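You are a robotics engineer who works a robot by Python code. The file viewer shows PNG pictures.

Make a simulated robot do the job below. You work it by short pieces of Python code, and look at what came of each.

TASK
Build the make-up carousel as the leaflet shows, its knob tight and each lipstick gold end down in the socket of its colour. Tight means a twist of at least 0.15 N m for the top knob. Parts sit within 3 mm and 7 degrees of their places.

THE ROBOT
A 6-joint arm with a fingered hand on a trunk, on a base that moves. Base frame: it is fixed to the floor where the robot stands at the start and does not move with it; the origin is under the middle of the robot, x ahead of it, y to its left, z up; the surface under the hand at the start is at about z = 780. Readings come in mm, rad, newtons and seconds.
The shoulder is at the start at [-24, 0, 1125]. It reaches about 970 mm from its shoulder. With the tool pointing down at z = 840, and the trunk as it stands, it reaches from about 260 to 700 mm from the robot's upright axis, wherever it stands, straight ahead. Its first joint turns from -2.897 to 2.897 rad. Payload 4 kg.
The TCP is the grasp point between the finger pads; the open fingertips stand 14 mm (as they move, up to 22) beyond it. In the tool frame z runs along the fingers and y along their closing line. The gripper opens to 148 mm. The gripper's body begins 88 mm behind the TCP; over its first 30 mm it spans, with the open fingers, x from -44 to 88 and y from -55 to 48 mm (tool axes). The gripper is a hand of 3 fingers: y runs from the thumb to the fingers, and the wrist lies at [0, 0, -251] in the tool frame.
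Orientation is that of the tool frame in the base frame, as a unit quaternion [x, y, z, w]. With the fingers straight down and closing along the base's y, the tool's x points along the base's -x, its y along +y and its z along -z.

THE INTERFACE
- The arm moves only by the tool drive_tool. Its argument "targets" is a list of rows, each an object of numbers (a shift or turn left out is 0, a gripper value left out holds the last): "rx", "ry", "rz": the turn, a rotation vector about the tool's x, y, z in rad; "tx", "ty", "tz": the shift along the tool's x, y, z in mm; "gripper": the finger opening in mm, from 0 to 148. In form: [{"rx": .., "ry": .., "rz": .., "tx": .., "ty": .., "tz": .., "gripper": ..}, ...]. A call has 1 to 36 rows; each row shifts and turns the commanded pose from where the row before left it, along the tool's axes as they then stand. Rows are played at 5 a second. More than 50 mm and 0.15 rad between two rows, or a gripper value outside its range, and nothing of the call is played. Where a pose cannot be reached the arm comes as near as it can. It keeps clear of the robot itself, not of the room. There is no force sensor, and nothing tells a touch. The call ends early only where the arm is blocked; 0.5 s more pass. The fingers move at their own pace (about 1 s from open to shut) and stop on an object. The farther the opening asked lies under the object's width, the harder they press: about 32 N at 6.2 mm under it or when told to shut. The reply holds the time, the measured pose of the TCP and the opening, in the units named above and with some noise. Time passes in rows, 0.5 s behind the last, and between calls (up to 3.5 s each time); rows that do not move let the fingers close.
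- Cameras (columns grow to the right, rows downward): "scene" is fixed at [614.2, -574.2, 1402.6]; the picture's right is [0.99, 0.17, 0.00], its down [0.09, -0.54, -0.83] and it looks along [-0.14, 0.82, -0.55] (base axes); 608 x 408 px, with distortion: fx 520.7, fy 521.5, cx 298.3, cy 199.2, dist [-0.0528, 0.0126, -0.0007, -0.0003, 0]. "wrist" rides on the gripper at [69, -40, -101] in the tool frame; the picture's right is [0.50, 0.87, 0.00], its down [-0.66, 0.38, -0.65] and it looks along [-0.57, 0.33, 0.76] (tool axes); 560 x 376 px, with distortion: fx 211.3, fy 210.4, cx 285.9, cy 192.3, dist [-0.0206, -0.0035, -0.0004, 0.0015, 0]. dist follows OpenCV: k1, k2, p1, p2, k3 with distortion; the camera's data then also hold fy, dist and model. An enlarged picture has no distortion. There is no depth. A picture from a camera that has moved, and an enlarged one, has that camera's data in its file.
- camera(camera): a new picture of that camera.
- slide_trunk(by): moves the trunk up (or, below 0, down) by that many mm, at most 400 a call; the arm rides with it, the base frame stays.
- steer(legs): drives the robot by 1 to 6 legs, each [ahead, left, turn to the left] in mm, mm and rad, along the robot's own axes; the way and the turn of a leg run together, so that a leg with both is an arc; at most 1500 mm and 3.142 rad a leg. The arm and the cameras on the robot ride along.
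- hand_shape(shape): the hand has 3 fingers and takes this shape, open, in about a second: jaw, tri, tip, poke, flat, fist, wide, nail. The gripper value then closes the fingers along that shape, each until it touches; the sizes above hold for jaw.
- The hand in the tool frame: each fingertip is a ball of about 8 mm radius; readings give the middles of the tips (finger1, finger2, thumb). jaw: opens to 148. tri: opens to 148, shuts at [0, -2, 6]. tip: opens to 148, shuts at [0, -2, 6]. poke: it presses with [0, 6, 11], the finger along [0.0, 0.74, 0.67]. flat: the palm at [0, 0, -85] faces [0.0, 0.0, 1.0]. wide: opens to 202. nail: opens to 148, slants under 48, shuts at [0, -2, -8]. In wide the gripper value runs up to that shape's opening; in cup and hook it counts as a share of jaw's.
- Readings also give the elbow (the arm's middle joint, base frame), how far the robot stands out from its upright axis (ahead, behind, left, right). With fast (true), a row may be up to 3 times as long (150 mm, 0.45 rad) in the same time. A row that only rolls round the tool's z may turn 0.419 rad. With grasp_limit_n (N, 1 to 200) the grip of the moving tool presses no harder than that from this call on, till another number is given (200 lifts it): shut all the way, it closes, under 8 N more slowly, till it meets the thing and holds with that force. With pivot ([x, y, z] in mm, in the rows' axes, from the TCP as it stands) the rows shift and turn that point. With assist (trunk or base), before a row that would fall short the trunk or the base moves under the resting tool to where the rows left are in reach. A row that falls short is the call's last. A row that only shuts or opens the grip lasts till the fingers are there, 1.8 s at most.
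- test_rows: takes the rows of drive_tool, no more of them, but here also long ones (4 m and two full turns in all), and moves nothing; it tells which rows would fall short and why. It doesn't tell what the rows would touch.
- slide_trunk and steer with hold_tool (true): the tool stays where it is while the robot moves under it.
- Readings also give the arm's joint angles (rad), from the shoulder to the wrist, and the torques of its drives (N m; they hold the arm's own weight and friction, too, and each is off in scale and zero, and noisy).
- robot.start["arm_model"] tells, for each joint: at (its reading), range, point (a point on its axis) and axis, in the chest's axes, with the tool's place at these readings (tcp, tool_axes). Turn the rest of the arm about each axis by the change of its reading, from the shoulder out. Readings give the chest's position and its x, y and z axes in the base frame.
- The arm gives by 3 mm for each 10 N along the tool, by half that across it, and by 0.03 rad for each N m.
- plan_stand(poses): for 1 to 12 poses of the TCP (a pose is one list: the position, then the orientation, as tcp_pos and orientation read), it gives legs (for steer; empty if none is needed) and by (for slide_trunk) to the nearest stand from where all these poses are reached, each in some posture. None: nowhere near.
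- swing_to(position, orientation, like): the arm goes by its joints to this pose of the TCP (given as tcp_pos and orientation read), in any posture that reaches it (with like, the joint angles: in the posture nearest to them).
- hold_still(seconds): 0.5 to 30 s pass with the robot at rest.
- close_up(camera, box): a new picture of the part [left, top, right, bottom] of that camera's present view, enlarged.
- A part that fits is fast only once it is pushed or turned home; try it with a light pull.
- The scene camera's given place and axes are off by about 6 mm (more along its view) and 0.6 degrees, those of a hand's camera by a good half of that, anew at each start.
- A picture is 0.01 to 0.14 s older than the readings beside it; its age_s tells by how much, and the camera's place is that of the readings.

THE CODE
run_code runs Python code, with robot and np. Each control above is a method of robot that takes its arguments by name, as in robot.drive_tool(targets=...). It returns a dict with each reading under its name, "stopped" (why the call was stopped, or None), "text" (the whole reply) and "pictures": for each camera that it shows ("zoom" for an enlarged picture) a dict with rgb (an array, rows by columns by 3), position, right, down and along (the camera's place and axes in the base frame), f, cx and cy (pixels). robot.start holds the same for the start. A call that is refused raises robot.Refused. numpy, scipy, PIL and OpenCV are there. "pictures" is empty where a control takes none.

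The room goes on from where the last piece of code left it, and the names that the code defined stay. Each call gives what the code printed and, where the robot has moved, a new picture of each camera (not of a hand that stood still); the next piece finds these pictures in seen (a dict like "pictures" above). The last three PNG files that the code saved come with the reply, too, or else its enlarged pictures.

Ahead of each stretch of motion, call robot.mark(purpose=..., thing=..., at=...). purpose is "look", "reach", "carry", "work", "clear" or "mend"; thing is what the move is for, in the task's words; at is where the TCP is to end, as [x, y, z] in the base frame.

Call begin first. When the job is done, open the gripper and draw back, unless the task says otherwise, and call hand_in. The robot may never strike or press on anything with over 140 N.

Request:
begin()

```text
The code runs in /workdir/runs/start0.
time_s: 0.0
tcp_pos: [446.9, 108.6, 1120.3]
orientation: [0.0, 1.0, 0.0, 0.0]
finger_gap: 147.8
shape: jaw
fingertips: [[70.8, 40.8, 5.6], [-71.2, 40.5, 5.4], [0.2, -81.5, 6.1]]
joint angles: [-0.244, 0.182, 0.0, 1.662, -0.035, 1.171, -1.314]
joint torques: [0.65, -17.26, -0.28, -8.85, 0.04, 0.0, -0.1]
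elbow: [124.4, 25.3, 1468.8]
trunk travel left (down, up): [-275.0, 42.0]
robot x, y, heading: [0.3, -0.3, -0.003]
stands out: [530.0, 278.0, 348.0, 260.0]
chest position: [-53.5, 0.3, 1130.9]
chest axes: [[0.9912, 0.0, -0.1322], [0.0, 1.0, 0.0], [0.1322, 0.0, 0.9912]]
at 0 s; pictures: scene, wrist
```

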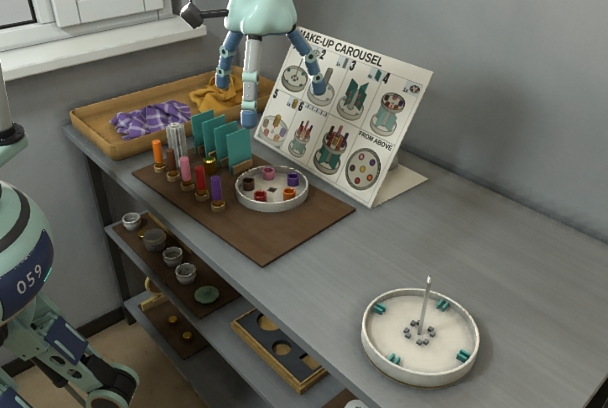

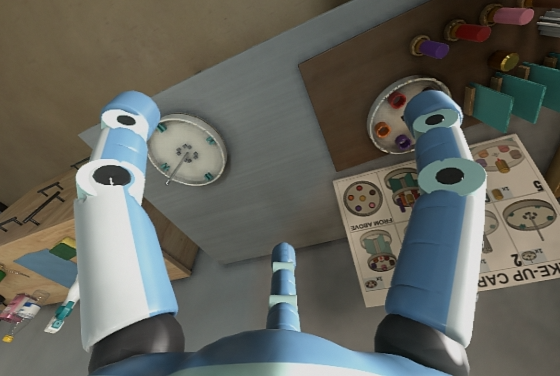

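```python
import cv2
from PIL import Image
print(robot.start.keys())
print(robot.start['arm_model'])
def zoom(cam, box, name=None):
    r = robot.close_up(camera=cam, box=box)
    p = r['pictures']['zoom']
    if name: Image.fromarray(p['rgb']).save(name)
    return p
z1=zoom('scene',[250,20,440,215],'a.png')
z2=zoom('scene',[125,100,325,235],'b.png')
z3=zoom('scene',[345,265,495,400],'c.png')
print({k:(v if k!='rgb' else v.shape) for k,v in z1.items()})
print({k:(v if k!='rgb' else v.shape) for k,v in robot.start['pictures']['scene'].items()})
print({k:(v if k!='rgb' else v.shape) for k,v in robot.start['pictures']['wrist'].items()})
```

```text
dict_keys(['stopped', 'text', 'time_s', 'tcp_pos', 'orientation', 'finger_gap', 'shape', 'fingertips', 'joint angles', 'joint torques', 'elbow', 'trunk travel left (down, up)', 'robot x, y, heading', 'stands out', 'chest position', 'chest axes', 'pictures', 'arm_model'])
{'at': [-0.24435, 0.18082, 0.0, 1.66086, -0.03491, 1.17112, -1.31476], 'range': [[-2.86234, 2.86234], [-1.46608, 2.05949], [0.0, 0.0], [0.03491, 2.56563], [-2.86234, 2.86234], [-2.00713, 2.00713], [-3.00197, 3.00197]], 'point': [[30.0, 0.0, -167.5], [30.0, 0.0, 0.0], [49.6, 4.9, 110.5], [131.6, 25.3, 361.5], [244.9, 53.6, 368.5], [464.6, 108.4, 305.6], [473.9, 108.4, 236.3]], 'axis': [[0.0, 0.0, -1.0], [-0.2419, 0.9703, 0.0], [0.0, 0.0, 0.0], [-0.2419, 0.9703, 0.0], [0.9349, 0.2331, -0.2675], [-0.2508, 0.9674, -0.0336], [0.1326, -0.0001, -0.9912]], 'slides': [False, False, False, False, False, False, False], 'tcp': [497.8, 108.3, 57.2], 'tool_axes': [[-0.9912, 0.0001, -0.1326], [0.0001, 1.0, 0.0], [0.1326, -0.0001, -0.9912]]}
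{'position': array([ 614.2, -574.2, 1402.6]), 'right': array([0.9856, 0.1688, 0.    ]), 'down': array([ 0.0932, -0.5441, -0.8338]), 'along': array([-0.1408,  0.8219, -0.552 ]), 'f': 1085.9, 'cx': 205.3, 'cy': 376.5, 'age_s': 0.045, 'rgb': (410, 608, 3)}
{'position': array([ 614.2, -574.2, 1402.6]), 'right': array([0.9856, 0.1688, 0.    ]), 'down': array([ 0.0932, -0.5441, -0.8338]), 'along': array([-0.1408,  0.8219, -0.552 ]), 'f': 520.7, 'cx': 298.3, 'cy': 199.2, 'fy': 521.5, 'dist': array([-0.0528,  0.0126, -0.0007, -0.0003,  0.    ]), 'model': 'radial', 'age_s': 0.045, 'rgb': (408, 608, 3)}
{'position': array([ 377.2,   68.7, 1221.7]), 'right': array([-4.998e-01,  8.661e-01,  7.000e-04]), 'down': array([0.655 , 0.3774, 0.6547]), 'along': array([ 0.5668,  0.3278, -0.7558]), 'f': 211.3, 'cx': 285.9, 'cy': 192.3, 'fy': 210.4, 'dist': array([-0.0206, -0.0035, -0.0004,  0.0015,  0.    ]), 'model': 'radial', 'age_s': 0.037, 'rgb': (376, 560, 3)}
at 0 s; pictures: a.png, b.png, c.png
```

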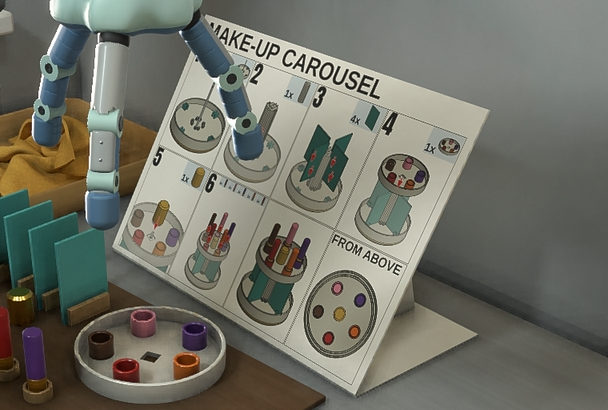

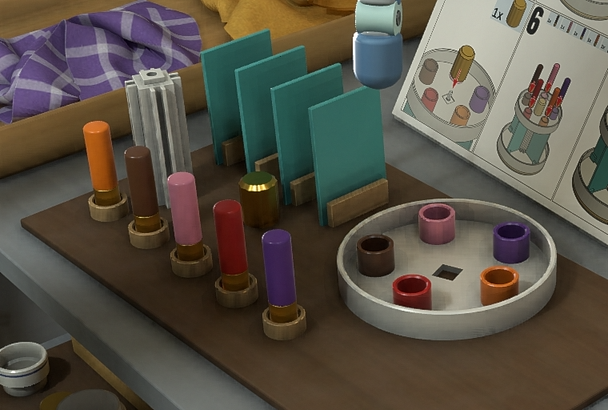

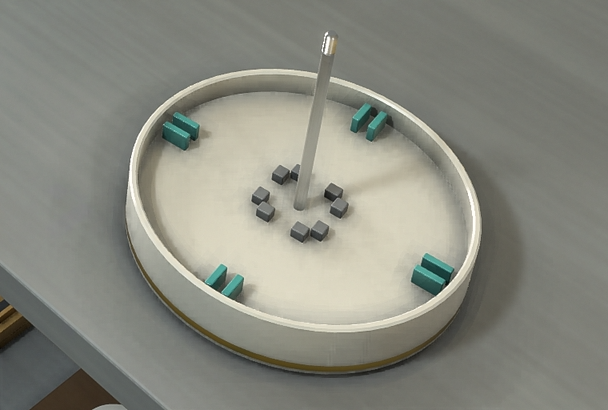

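```python
z1=zoom('scene',[270,40,370,115],'a.png')
z2=zoom('scene',[330,60,430,140],'b.png')
z3=zoom('scene',[250,90,350,175],'c.png')
```

```text
at 0 s; pictures: a.png, b.png, c.png
```

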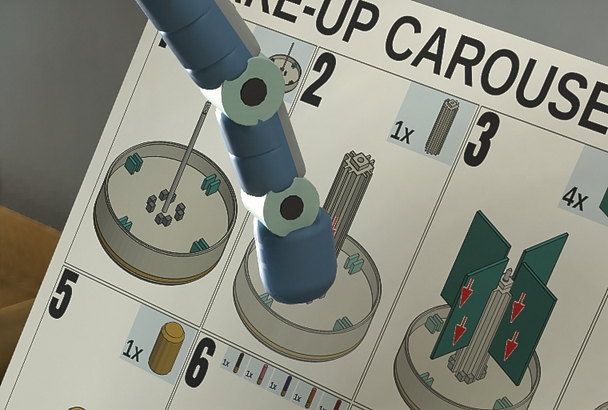

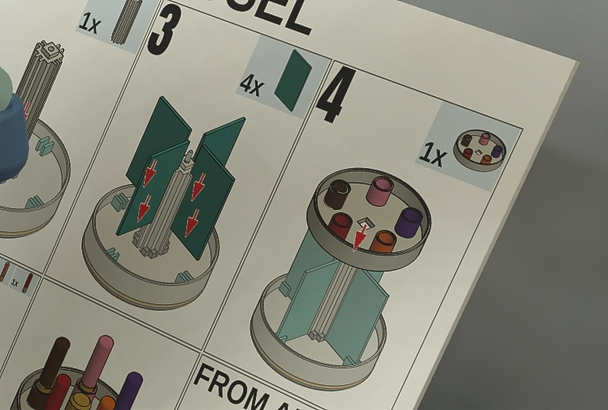

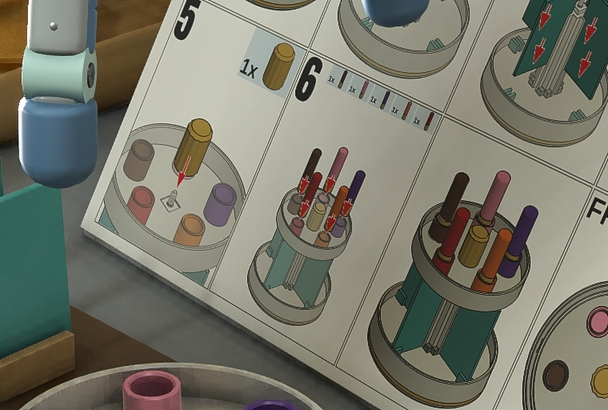

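```python
z1=zoom('scene',[305,115,410,200],'a.png')
z2=zoom('wrist',[325,130,560,310],'b.png')
z3=zoom('wrist',[350,0,560,160],'c.png')
```

```text
at 0 s; pictures: a.png, b.png, c.png
```

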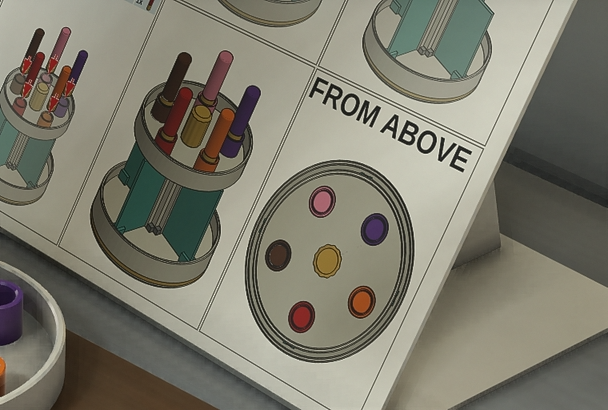

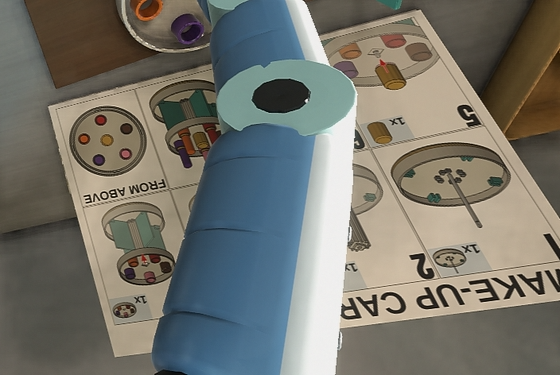

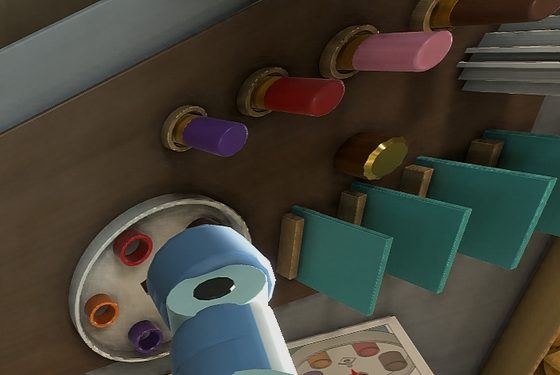

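```python
Z={}
def zoomu(cam, box, name, up=2):
    p = robot.close_up(camera=cam, box=box)['pictures']['zoom']
    Z[name]=p
    im=Image.fromarray(p['rgb'])
    im=im.resize((im.width*up,im.height*up),Image.LANCZOS)
    im.save(name+'.png')
    return p
zoomu('scene',[145,115,235,180],'s_post')
zoomu('scene',[375,295,465,360],'s_basemid')
zoomu('scene',[225,150,320,215],'s_tray')
for k in Z: print(k,{a:(v if a!='rgb' else v.shape) for a,v in Z[k].items()})
```

```text
s_post {'position': array([ 614.2, -574.2, 1402.6]), 'right': array([0.9856, 0.1688, 0.    ]), 'down': array([ 0.0932, -0.5441, -0.8338]), 'along': array([-0.1408,  0.8219, -0.552 ]), 'f': 3267.7, 'cx': 986.2, 'cy': 530.0, 'age_s': 0.045, 'rgb': (410, 608, 3)}
s_basemid {'position': array([ 614.2, -574.2, 1402.6]), 'right': array([0.9856, 0.1688, 0.    ]), 'down': array([ 0.0932, -0.5441, -0.8338]), 'along': array([-0.1408,  0.8219, -0.552 ]), 'f': 3213.8, 'cx': -453.7, 'cy': -592.7, 'age_s': 0.045, 'rgb': (410, 608, 3)}
s_tray {'position': array([ 614.2, -574.2, 1402.6]), 'right': array([0.9856, 0.1688, 0.    ]), 'down': array([ 0.0932, -0.5441, -0.8338]), 'along': array([-0.1408,  0.8219, -0.552 ]), 'f': 3280.3, 'cx': 466.5, 'cy': 309.7, 'age_s': 0.045, 'rgb': (410, 608, 3)}
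at 0 s; pictures: s_post.png, s_basemid.png, s_tray.png
```

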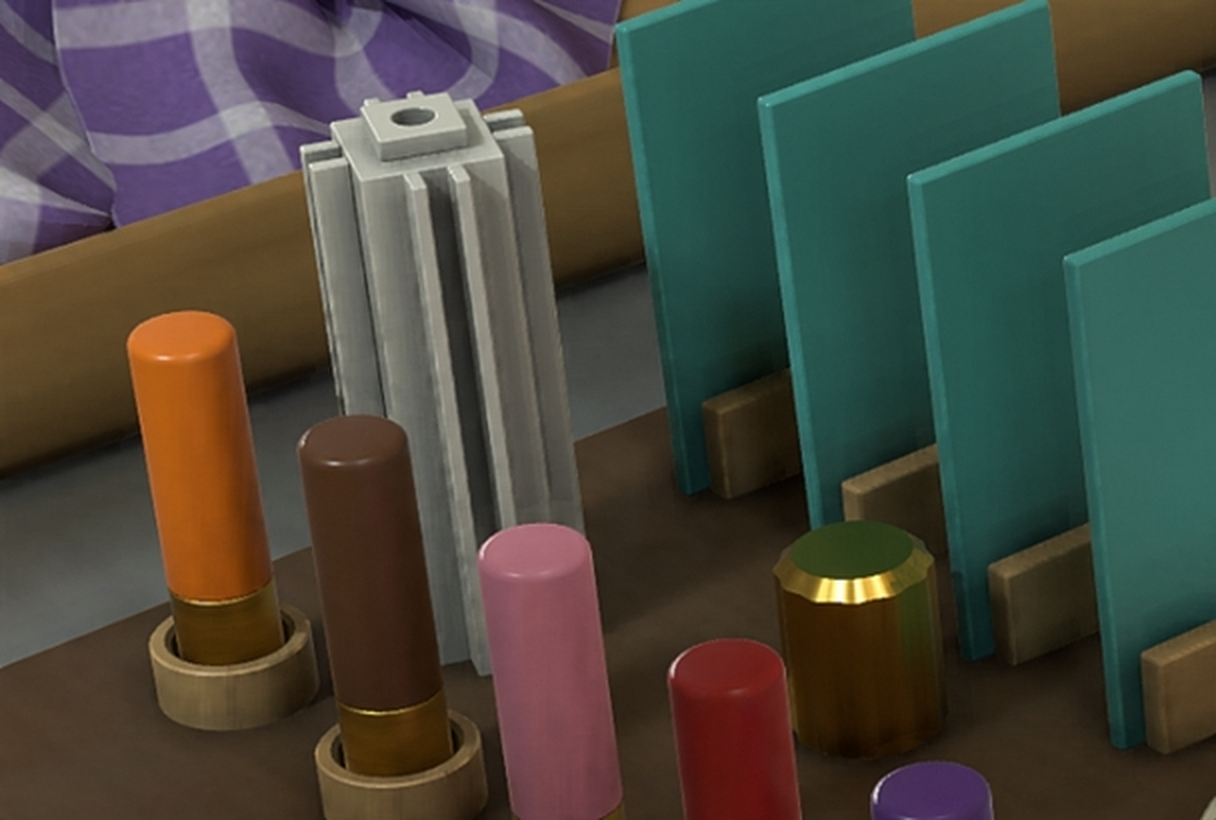

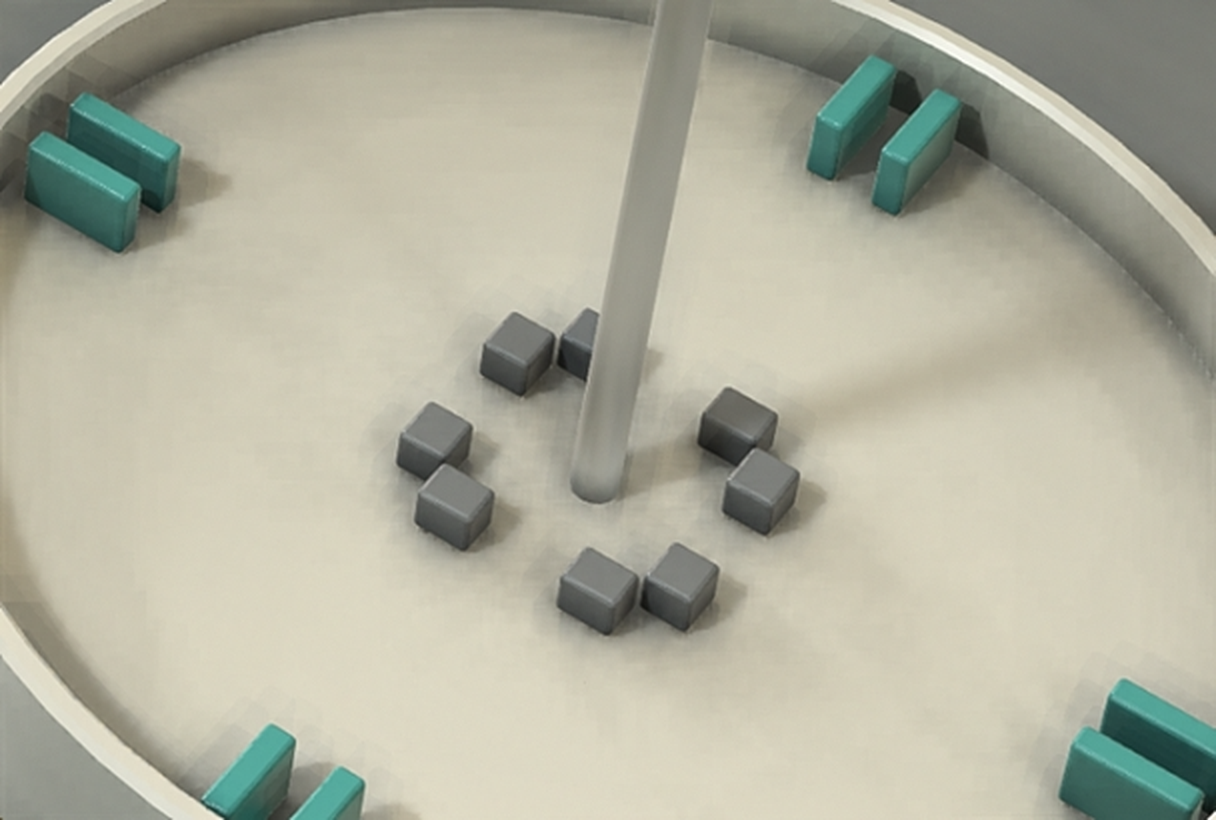

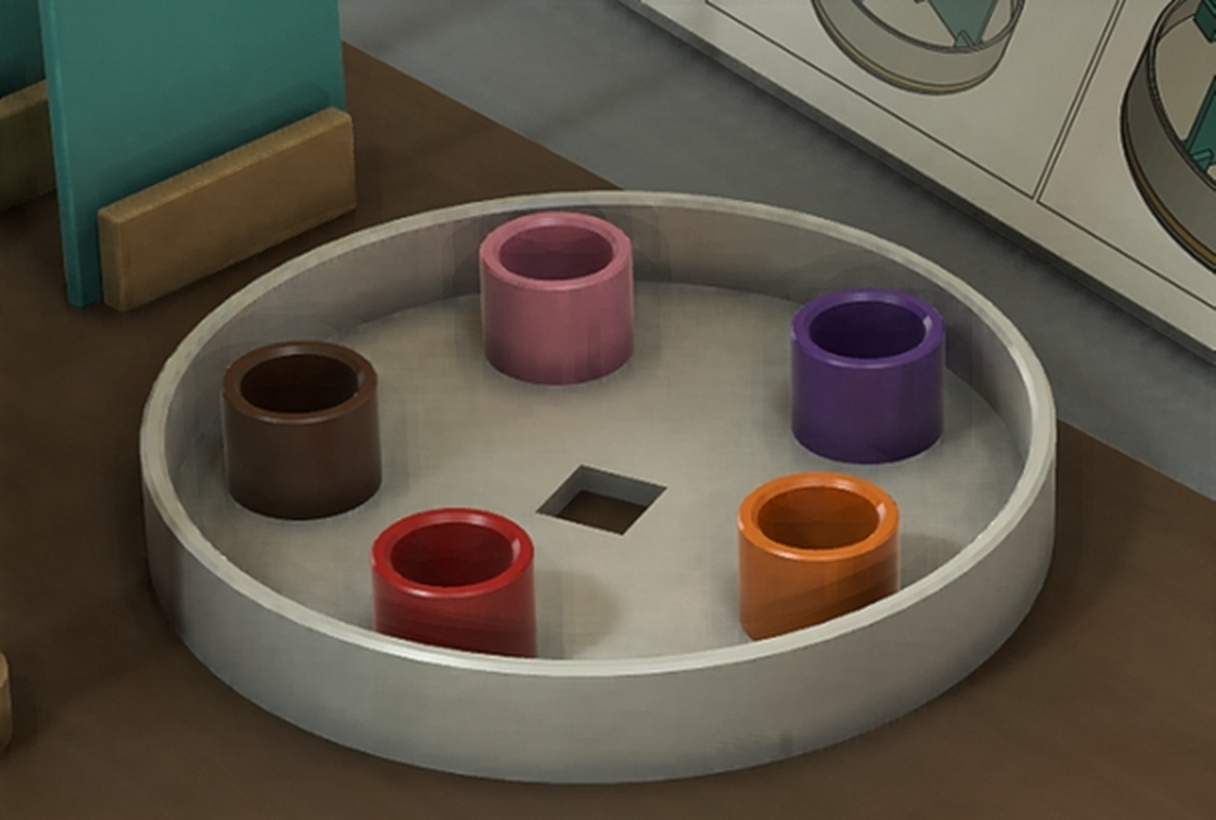

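```python
zoomu('wrist',[140,110,240,190],'w0_base')
zoomu('wrist',[467,0,560,62],'w0_post')
zoomu('wrist',[455,45,560,135],'w0_div')
print(robot.start['tcp_pos'],robot.start['orientation'])
```

```text
[446.9, 108.6, 1120.3] [0.0, 1.0, 0.0, 0.0]
at 0 s; pictures: w0_base.png, w0_post.png, w0_div.png
```

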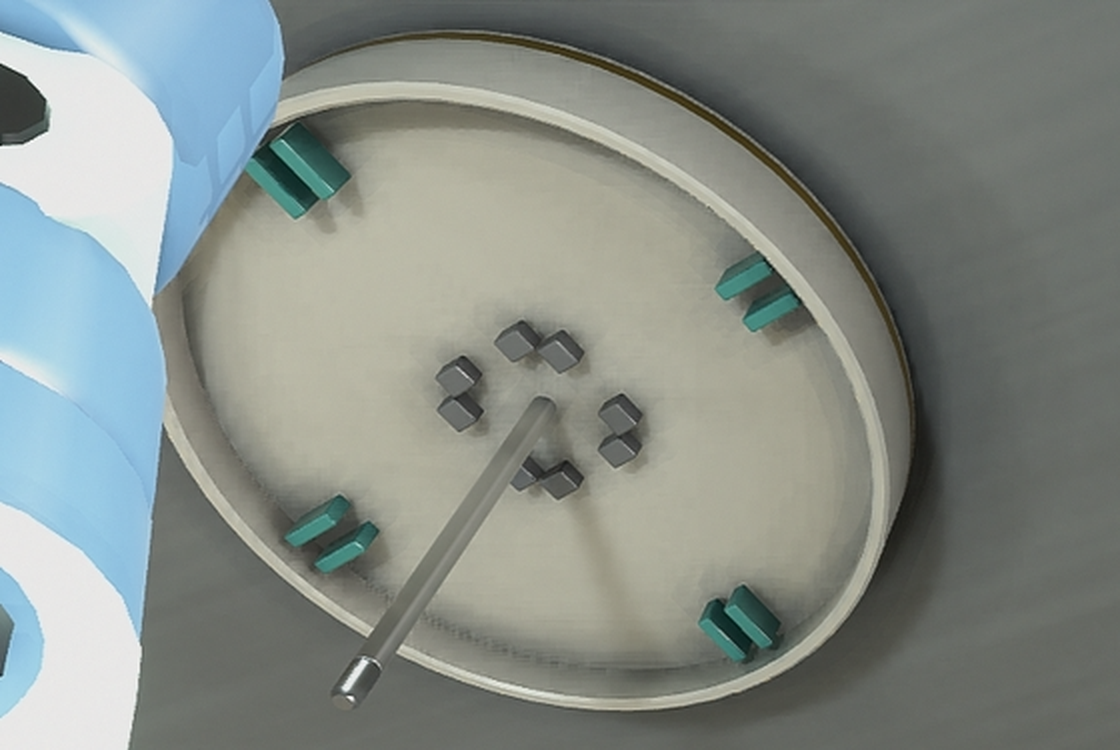

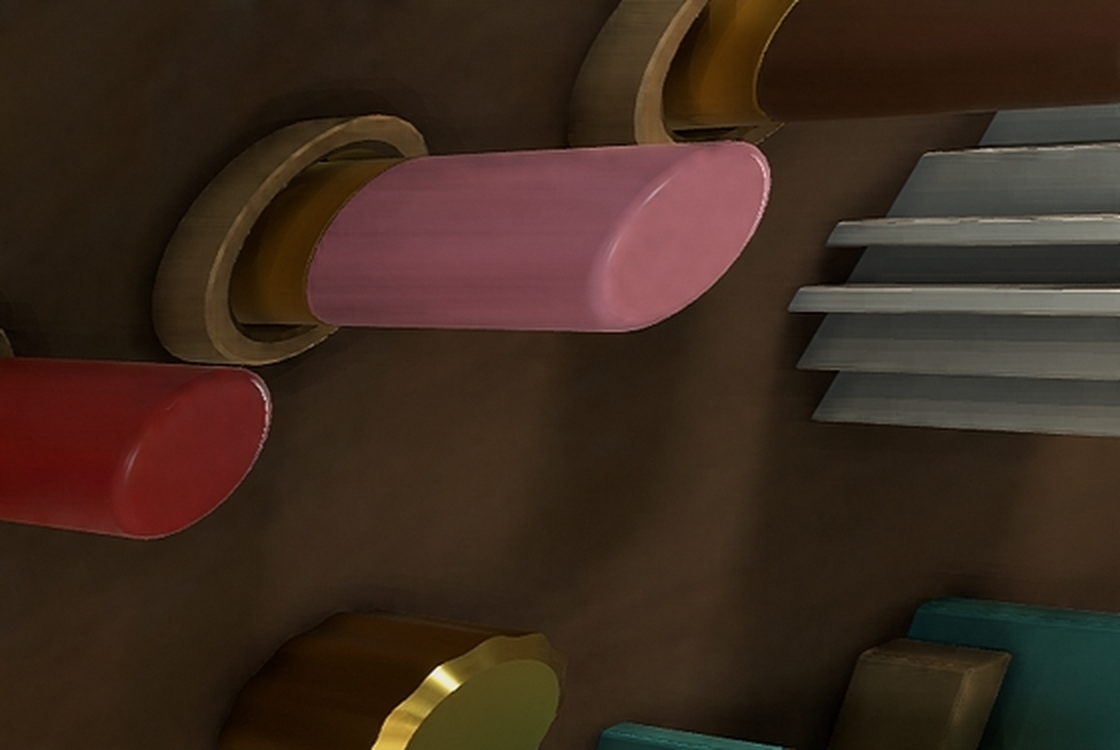

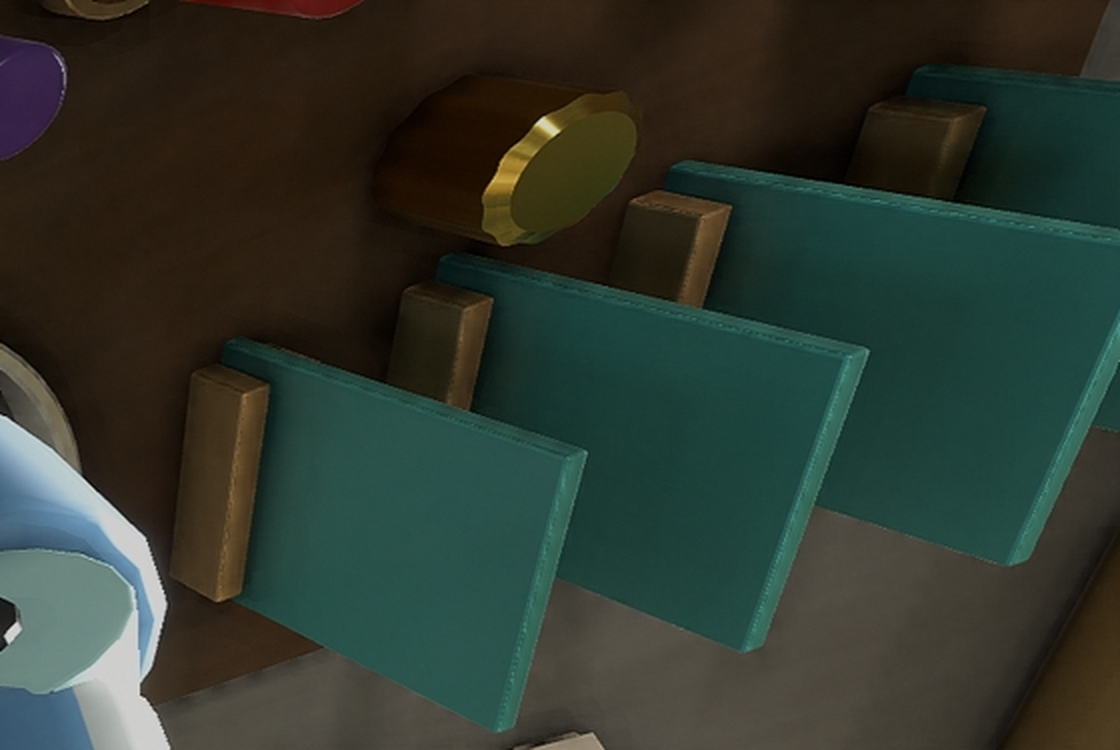

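```python
zoomu('scene',[180,105,280,180],'s_div')
zoomu('scene',[145,135,250,218],'s_lip')
zoomu('scene',[352,270,492,395],'s_base')
```

```text
at 0 s; pictures: s_div.png, s_lip.png, s_base.png
```

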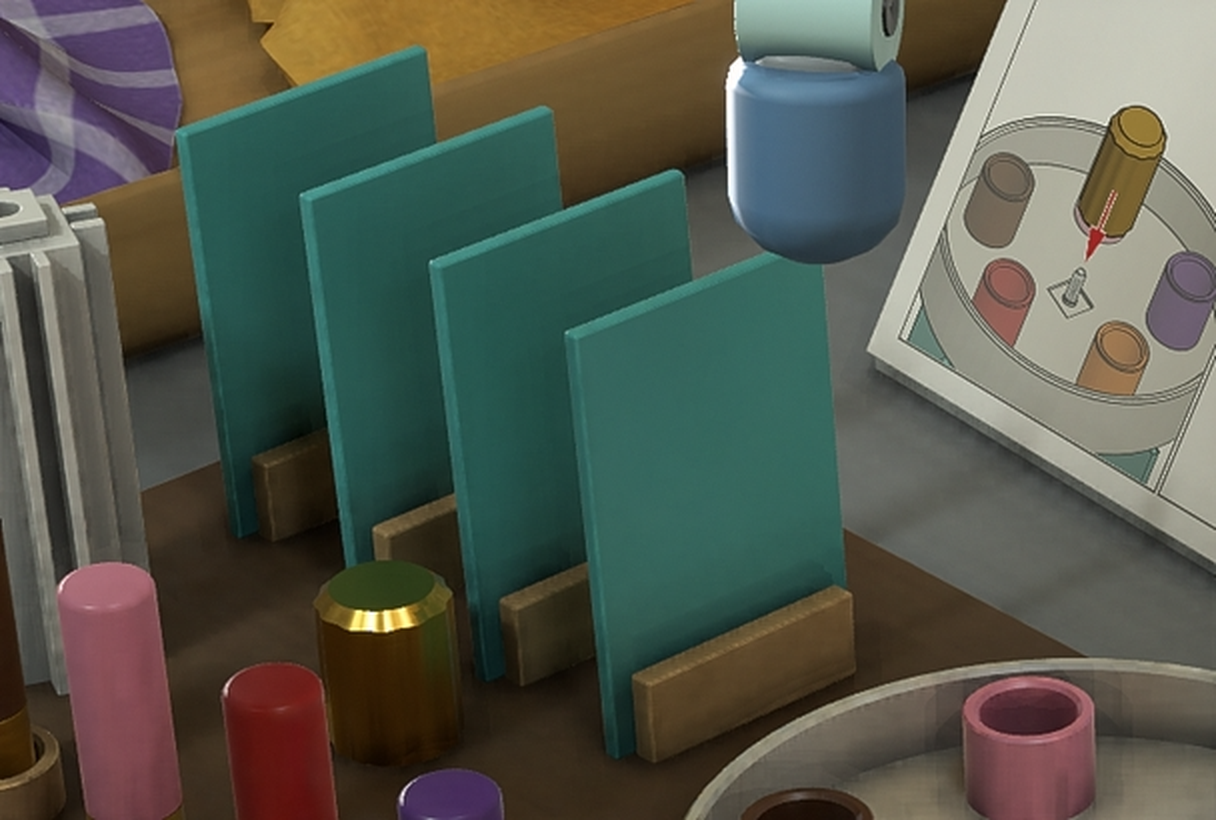

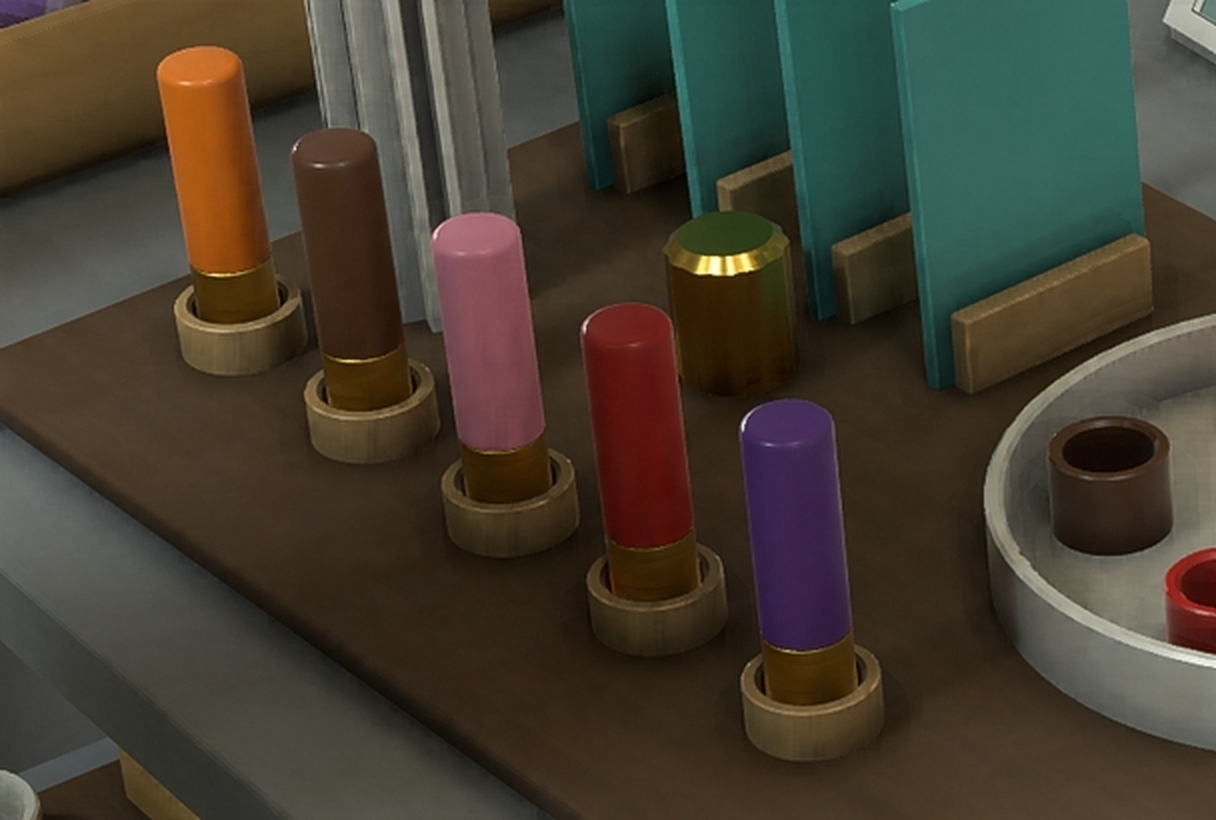

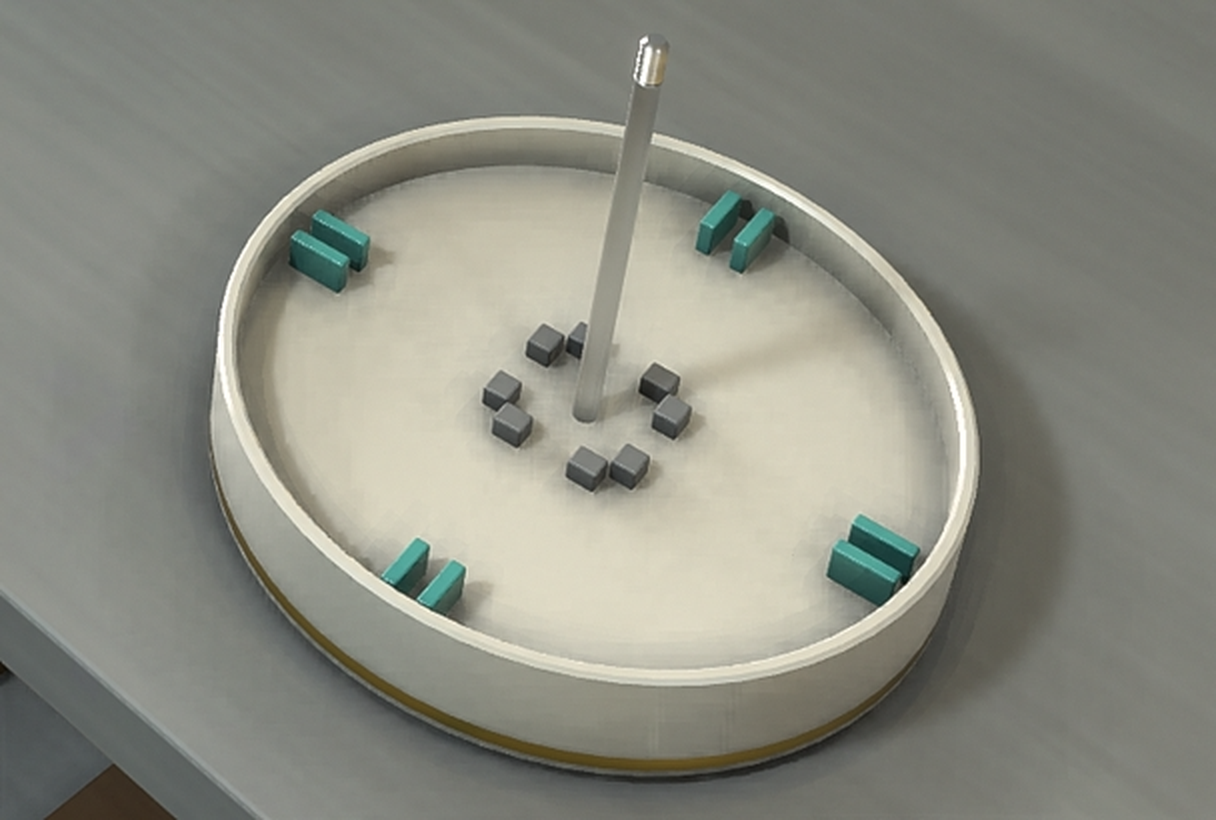

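```python
from scipy.spatial.transform import Rotation as Rot
np.set_printoptions(precision=2,suppress=True,linewidth=150)
def ray(p,u,v,up=2):
    u=(u+.5)/up-.5; v=(v+.5)/up-.5
    d=p['right']*(u-p['cx'])/p['f']+p['down']*(v-p['cy'])/p['f']+p['along']
    return np.array(p['position'],float),d/np.linalg.norm(d)
def onz(p,u,v,z,up=2):
    o,d=ray(p,u,v,up); return o+d*(z-o[2])/d[2]
def tri(*obs):
    A=np.zeros((3,3));b=np.zeros(3);rs=[]
    for n,u,v in obs:
        o,d=ray(Z[n],u,v);M=np.eye(3)-np.outer(d,d);A+=M;b+=M@o;rs.append((o,M))
    X=np.linalg.solve(A,b)
    return X,[round(float(np.linalg.norm(M@(X-o))),2) for o,M in rs]
print('rod tip',tri(('s_base',654,40),('w0_base',345,701)))
print('rod foot',tri(('s_base',585,413),('w0_base',543,405)))
print('div4 near top',tri(('s_div',572,334),('w0_div',577,453)))
print('div3 near top',tri(('s_div',436,264),('w0_div',858,351)))
print('div3 far top',tri(('s_div',678,173),('w0_div',750,649)))
print('div2 far top',tri(('s_div',546,109),('w0_div',1016,562)))
print('div4 near bottom',tri(('s_div',616,757),('w0_div',222,357)))
print('knob top',tri(('s_div',384,584),('w0_div',574,172)))
print('pink top',tri(('s_lip',477,235),('w0_post',686,235)))
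print('red top',tri(('s_lip',626,325),('w0_post',198,453)))
for nm,(u,v) in dict(orange=(201,65),brown=(334,148),pink=(477,235),red=(626,325),purple=(787,423)).items():
    print(nm,onz(Z['s_lip'],u,v,860))
print('post',onz(Z['s_post'],414,116,895))
print('tray',onz(Z['s_tray'],602,499,790))
```

```text
rod tip (array([704.66,  -3.31, 912.01]), [0.94, 0.94])
rod foot (array([704.64,  -4.29, 795.19]), [0.82, 0.82])
div4 near top (array([283.28, 422.63, 884.69]), [1.06, 1.06])
div3 near top (array([246.7 , 448.49, 884.92]), [1.21, 1.21])
div3 far top (array([284.87, 498.68, 885.9 ]), [1.36, 1.36])
div2 far top (array([248.52, 523.62, 886.77]), [1.52, 1.52])
div4 near bottom (array([287.06, 423.38, 785.33]), [3.16, 3.16])
knob top (array([237.11, 424.42, 821.34]), [1.34, 1.34])
pink top (array([206.67, 352.9 , 856.64]), [1.33, 1.33])
red top (array([252.  , 319.99, 857.31]), [1.4, 1.4])
orange [116.84 413.39 860.  ]
brown [162.16 380.08 860.  ]
pink [207.73 347.28 860.  ]
red [252.39 315.34 860.  ]
purple [297.88 282.57 860.  ]
post [156.16 437.79 895.  ]
tray [394.66 365.76 790.  ]
at 0 s; pictures: none, as the robot has not moved
```

```python
R0=Rot.from_quat([0,1,0,0])
def Ryaw(deg): return Rot.from_euler('z',deg,degrees=True)*R0
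def pose(p,yaw): return [float(x) for x in p]+[float(x) for x in Ryaw(yaw).as_quat()]
ps=[pose([705,-4,1030],-60),pose([705,-4,875],-60),pose([156,438,880],0),pose([195,550,875],50),pose([395,366,800],0),pose([750,-4,990],-60)]
r=robot.plan_stand(poses=ps); print(r['text'] if isinstance(r,dict) else r)
r=robot.plan_stand(poses=ps[:5]); print(r['text'] if isinstance(r,dict) else r)
L=[]
for i in range(8):
    r=robot.camera(camera='wrist')
    p=r['pictures']['wrist']
    print(r.get('time_s'),r.get('tcp_pos'),r.get('orientation'),p['position'],np.array(p['along']).round(4).tolist(),r.get('joint torques'))
print(r.keys())
S0=robot.start['pictures']['scene']
def raw_ray(p,u,v):
    K=np.array([[p['f'],0,p['cx']],[0,p['fy'],p['cy']],[0,0,1]])
    x=cv2.undistortPoints(np.array([[[u,v]]],float),K,np.array(p['dist']))[0,0]
    d=p['right']*x[0]+p['down']*x[1]+p['along']; return np.array(p['position']),d/np.linalg.norm(d)
def raw_onz(p,u,v,z):
    o,d=raw_ray(p,u,v); return o+d*(z-o[2])/d[2]
for uv in [(62,126),(200,260),(365,402),(263,266),(132,172),(355,209)]: print(uv,raw_onz(S0,*uv,780))
```

```text
legs: [[150.0, -75.0, 0.0], [0.0, 0.0, 0.262]]
by: 0.0
legs: [[150.0, -75.0, 0.0], [0.0, 0.0, 0.262]]
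by: 0.0
None None None [ 377.2   68.7 1221.7] [0.5668, 0.3278, -0.7558] None
None None None [ 377.2   68.7 1221.7] [0.5668, 0.3278, -0.7558] None
None None None [ 377.2   68.7 1221.7] [0.5668, 0.3278, -0.7558] None
None None None [ 377.2   68.7 1221.7] [0.5668, 0.3278, -0.7558] None
None None None [ 377.2   68.7 1221.7] [0.5668, 0.3278, -0.7558] None
None None None [ 377.2   68.7 1221.7] [0.5668, 0.3278, -0.7558] None
None None None [ 377.2   68.7 1221.7] [0.5668, 0.3278, -0.7558] None
None None None [ 377.2   68.7 1221.7] [0.5668, 0.3278, -0.7558] None
dict_keys(['stopped', 'text', 'taken', 'pictures'])
(62, 126) [-255.86  604.98  780.  ]
(200, 260) [310.86 122.05 780.  ]
(365, 402) [ 630.68 -128.09  780.  ]
(263, 266) [429.26 125.6  780.  ]
(132, 172) [ 48.28 400.95 780.  ]
(355, 209) [579.5  336.15 780.  ]
at 0 s; pictures: scene, wrist
```

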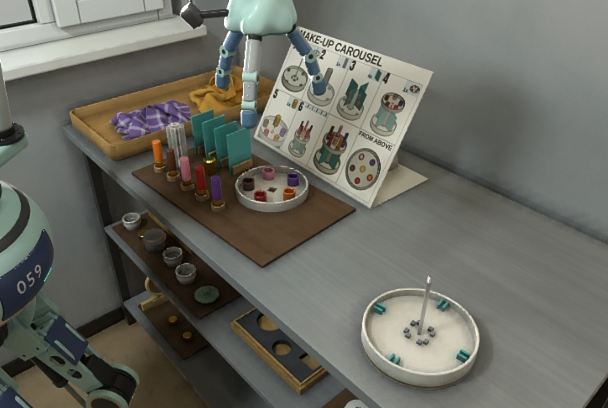

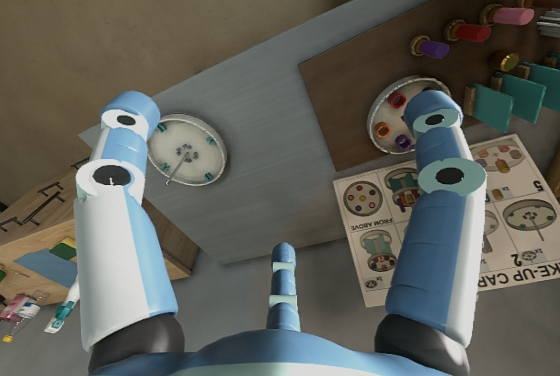

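```python
zoomu('scene',[0,110,330,408],'s_robot')
zoomu('scene',[170,0,350,135],'s_hand')
AM=robot.start['arm_model']
def fk(q,chest_p,chest_A):
    T=np.eye(4)
    for i in range(7):
        ax=np.array(AM['axis'][i]); 
        if np.linalg.norm(ax)<.5: continue
        R=Rot.from_rotvec(ax/np.linalg.norm(ax)*(q[i]-AM['at'][i])).as_matrix(); p=np.array(AM['point'][i])
        M=np.eye(4);M[:3,:3]=R;M[:3,3]=p-R@p;T=T@M
    A=np.array(chest_A).T
    p=T[:3,:3]@np.array(AM['tcp'])+T[:3,3]; R=T[:3,:3]@np.array(AM['tool_axes']).T
    return np.array(chest_p)+A@p,A@R
print(fk(robot.start['joint angles'],robot.start['chest position'],robot.start['chest axes']))
def rows_to(p0,R0_,p1,R1):
    d=R0_.inv().apply(np.array(p1)-np.array(p0)); rv=(R0_.inv()*R1).as_rotvec()
    return dict(tx=float(d[0]),ty=float(d[1]),tz=float(d[2]),rx=float(rv[0]),ry=float(rv[1]),rz=float(rv[2]))
P0=np.array(robot.start['tcp_pos'])
for tgt in [[705,-4,1030],[705,-4,880],[660,-4,1030],[620,0,1030],[156,438,880],[195,550,875],[195,550,1030]]:
    r=robot.test_rows(targets=[rows_to(P0,R0,tgt,Ryaw(-30))]); print(tgt,r['text'])
```

```text
(array([ 447.15,  108.36, 1120.83]), array([[-1.,  0., -0.],
       [ 0.,  1., -0.],
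       [ 0., -0., -1.]]))
[705, -4, 1030] would fall short: row 1 (row 1: the arm is stretched; short by 30.0 mm and 0.052 rad; no clear posture reaches the last pose from here; it does with the base 100.0 mm ahead and 0.0 to the left; it does with the tool turned by [0.14, -0.506, 0.0] rad about the base axes; with assist the robot looks for a place from which the rows are in reach)
fingertips at the last pose, as now bent (base frame): [[664.0, 67.0, 1024.0], [787.0, -4.0, 1024.0], [664.0, -75.0, 1024.0]]
[705, -4, 880] would fall short: row 1 (row 1: the arm is stretched; short by 7.0 mm and 0.017 rad; no clear posture reaches the last pose from here; it does with the base 100.0 mm ahead and 0.0 to the left; it does with the tool turned by [0.07, -0.244, 0.0] rad about the base axes; with assist the robot looks for a place from which the rows are in reach)
fingertips at the last pose, as now bent (base frame): [[664.0, 67.0, 874.0], [787.0, -4.0, 874.0], [664.0, -75.0, 874.0]]
[660, -4, 1030] every row is in reach
fingertips at the last pose, as now bent (base frame): [[619.0, 67.0, 1024.0], [742.0, -4.0, 1024.0], [619.0, -75.0, 1024.0]]
[620, 0, 1030] every row is in reach
fingertips at the last pose, as now bent (base frame): [[579.0, 71.0, 1024.0], [702.0, 0.0, 1024.0], [579.0, -71.0, 1024.0]]
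[156, 438, 880] every row is in reach
fingertips at the last pose, as now bent (base frame): [[115.0, 509.0, 874.0], [238.0, 438.0, 874.0], [115.0, 367.0, 874.0]]
[195, 550, 875] every row is in reach
fingertips at the last pose, as now bent (base frame): [[154.0, 621.0, 869.0], [277.0, 550.0, 869.0], [154.0, 479.0, 869.0]]
[195, 550, 1030] every row is in reach
fingertips at the last pose, as now bent (base frame): [[154.0, 621.0, 1024.0], [277.0, 550.0, 1024.0], [154.0, 479.0, 1024.0]]
at 0 s; pictures: scene, wrist, s_robot.png, s_hand.png
```

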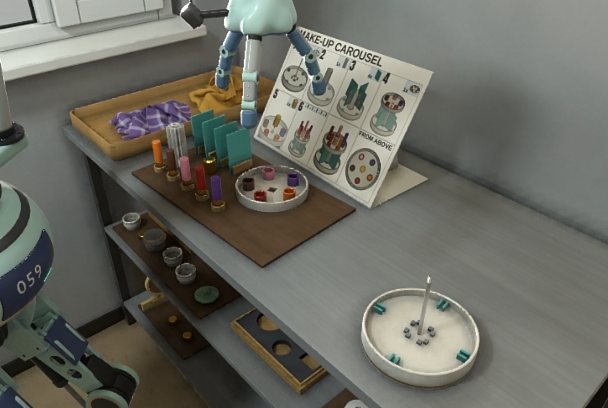

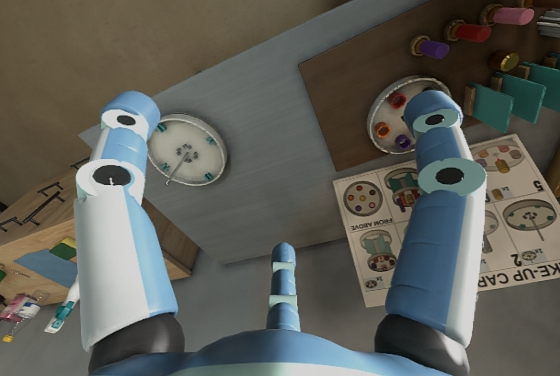

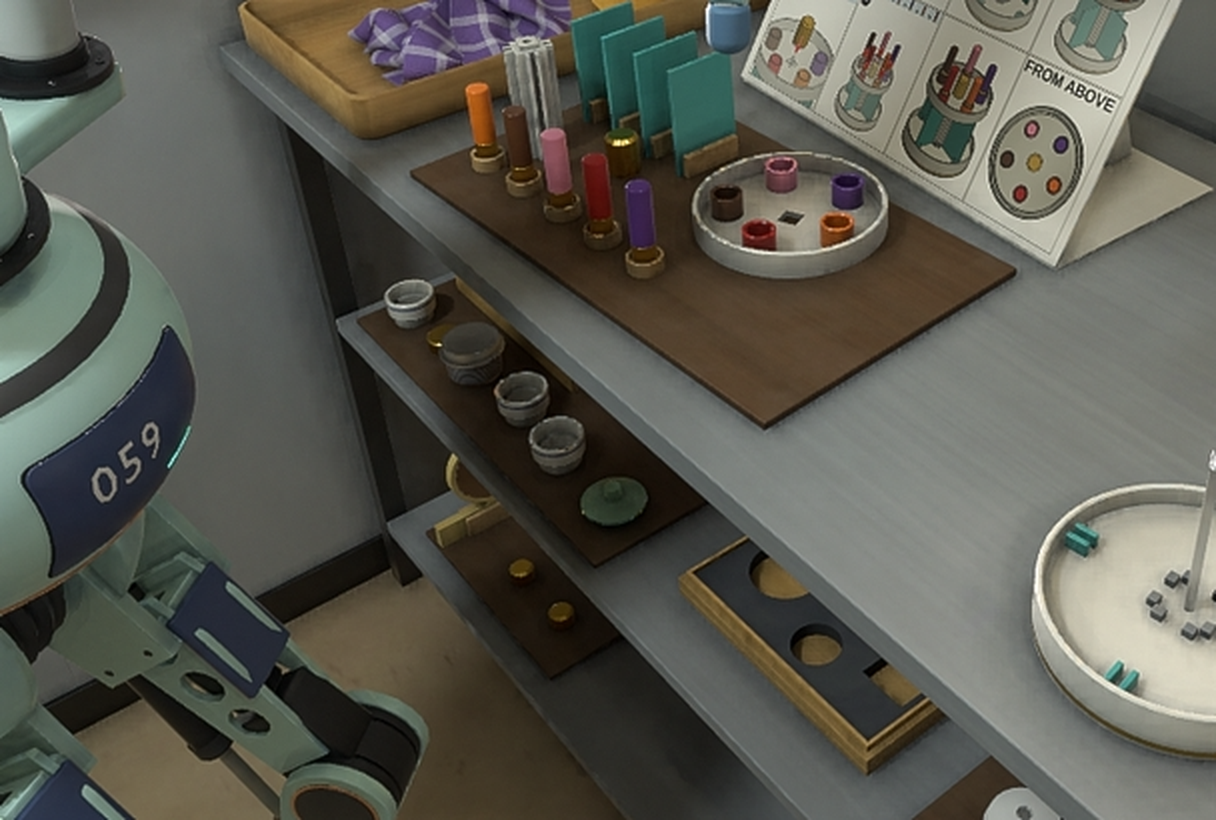

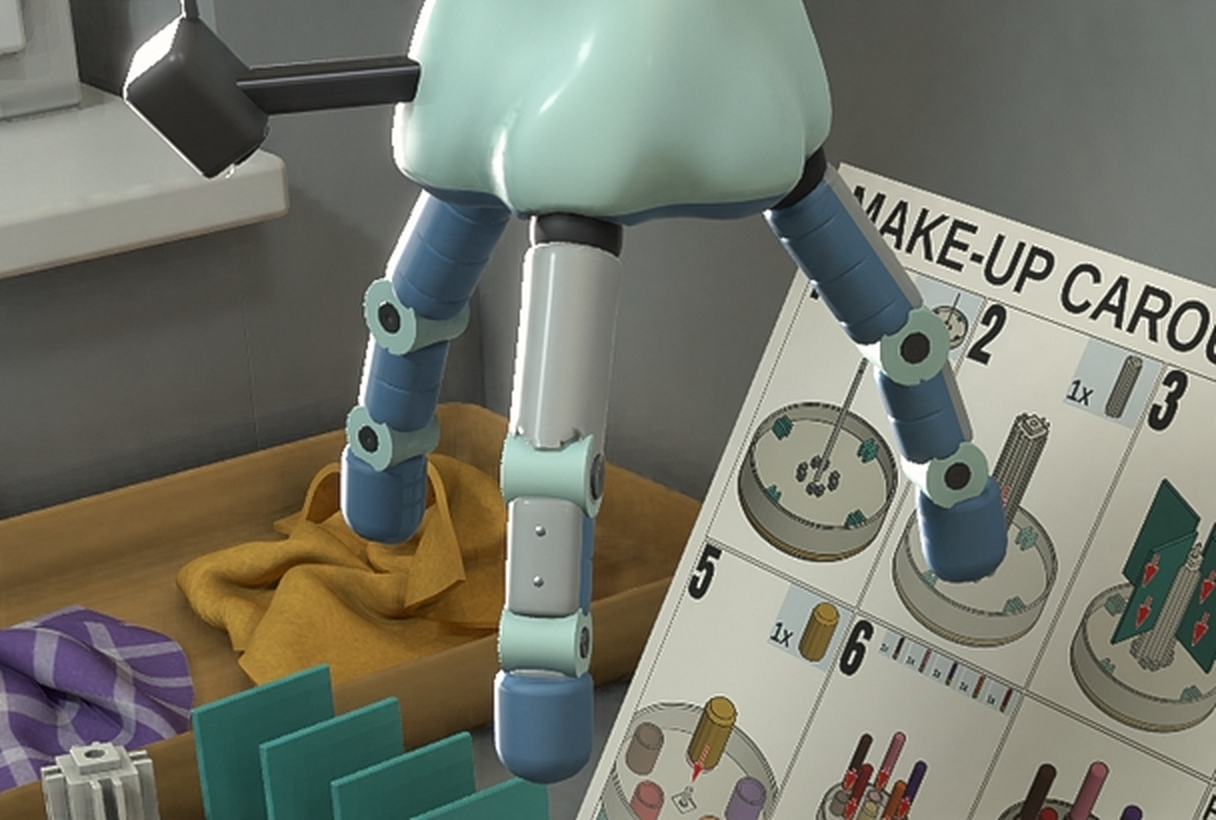

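```python
import time
SIZE={'wrist':(560,376),'scene':(608,408)}
V={}   # stored views: mosaics in an ideal pinhole camera
def mosaic(cam,name,region=None,mag=6,reading=None):
    W,H=SIZE[cam]; tw,th=W/mag,H/mag
    l,t,r,b=region or (0,0,W,H)
    l=max(0,l);t=max(0,t);r=min(W,r);b=min(H,b)
    nx=max(1,int(np.ceil((r-l-tw)/(tw*.9)))+1); ny=max(1,int(np.ceil((b-t-th)/(th*.9)))+1)
    xs=np.linspace(l,r-tw,nx) if nx>1 else [np.clip((l+r-tw)/2,0,W-tw)]
    ys=np.linspace(t,b-th,ny) if ny>1 else [np.clip((t+b-th)/2,0,H-th)]
    tiles=[]
    for y in ys:
        for x in xs:
            tiles.append(robot.close_up(camera=cam,box=[float(x),float(y),float(x+tw),float(y+th)])['pictures']['zoom'])
    p=tiles[0]
    v=dict(cam=cam,tiles=tiles,position=np.array(p['position'],float),R=np.array([p['right'],p['down'],p['along']],float).T,reading=reading)
    if name in V and V[name]['cam']==cam: V[name]['tiles']+=tiles
    else: V[name]=v
    return V[name]
def crop(name,xn,yn,f,W=1100,H=800):
    """picture of focal f centred on the normalised image point xn,yn"""
    v=V[name]; cx=(W-1)/2-xn*f; cy=(H-1)/2-yn*f
    acc=np.zeros((H,W,3),np.float32); ws=np.zeros((H,W),np.float32)
    for t in v['tiles']:
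        s=f/t['f']; M=np.array([[s,0,cx-s*t['cx']],[0,s,cy-s*t['cy']]])
        h,w=t['rgb'].shape[:2]
        if M[0,2]>W or M[1,2]>H or M[0,2]+s*w<0 or M[1,2]+s*h<0: continue
        wt=np.minimum.outer(np.minimum(np.arange(h),np.arange(h)[::-1]),np.minimum(np.arange(w),np.arange(w)[::-1])).astype(np.float32)
        wt=np.clip(wt-1,0,40)**2
        im=t['rgb'].astype(np.float32)
        if s<.8: im=cv2.GaussianBlur(im,(0,0),.4/s)
        a=cv2.warpAffine(im,M,(W,H),flags=cv2.INTER_CUBIC,borderMode=cv2.BORDER_REPLICATE); w_=cv2.warpAffine(wt,M,(W,H))
        acc+=a*w_[...,None]; ws+=w_
    img=np.clip(acc/np.maximum(ws,1e-6)[...,None],0,255).astype(np.uint8)
    return dict(view=name,rgb=img,f=f,cx=cx,cy=cy,mask=ws>0)
t=time.time()
mosaic('wrist','w0',(100,0,560,300),reading=robot.start)
mosaic('scene','s0',(120,0,500,400))
print(time.time()-t,len(V['w0']['tiles']),len(V['s0']['tiles']))
c=crop('w0',.2,-.25,520); Image.fromarray(c['rgb']).save('a.png')
c=crop('s0',0,0,1100); Image.fromarray(c['rgb']).save('b.png')
```

```text
52.693540811538696 36 35
at 0 s; pictures: a.png, b.png
```

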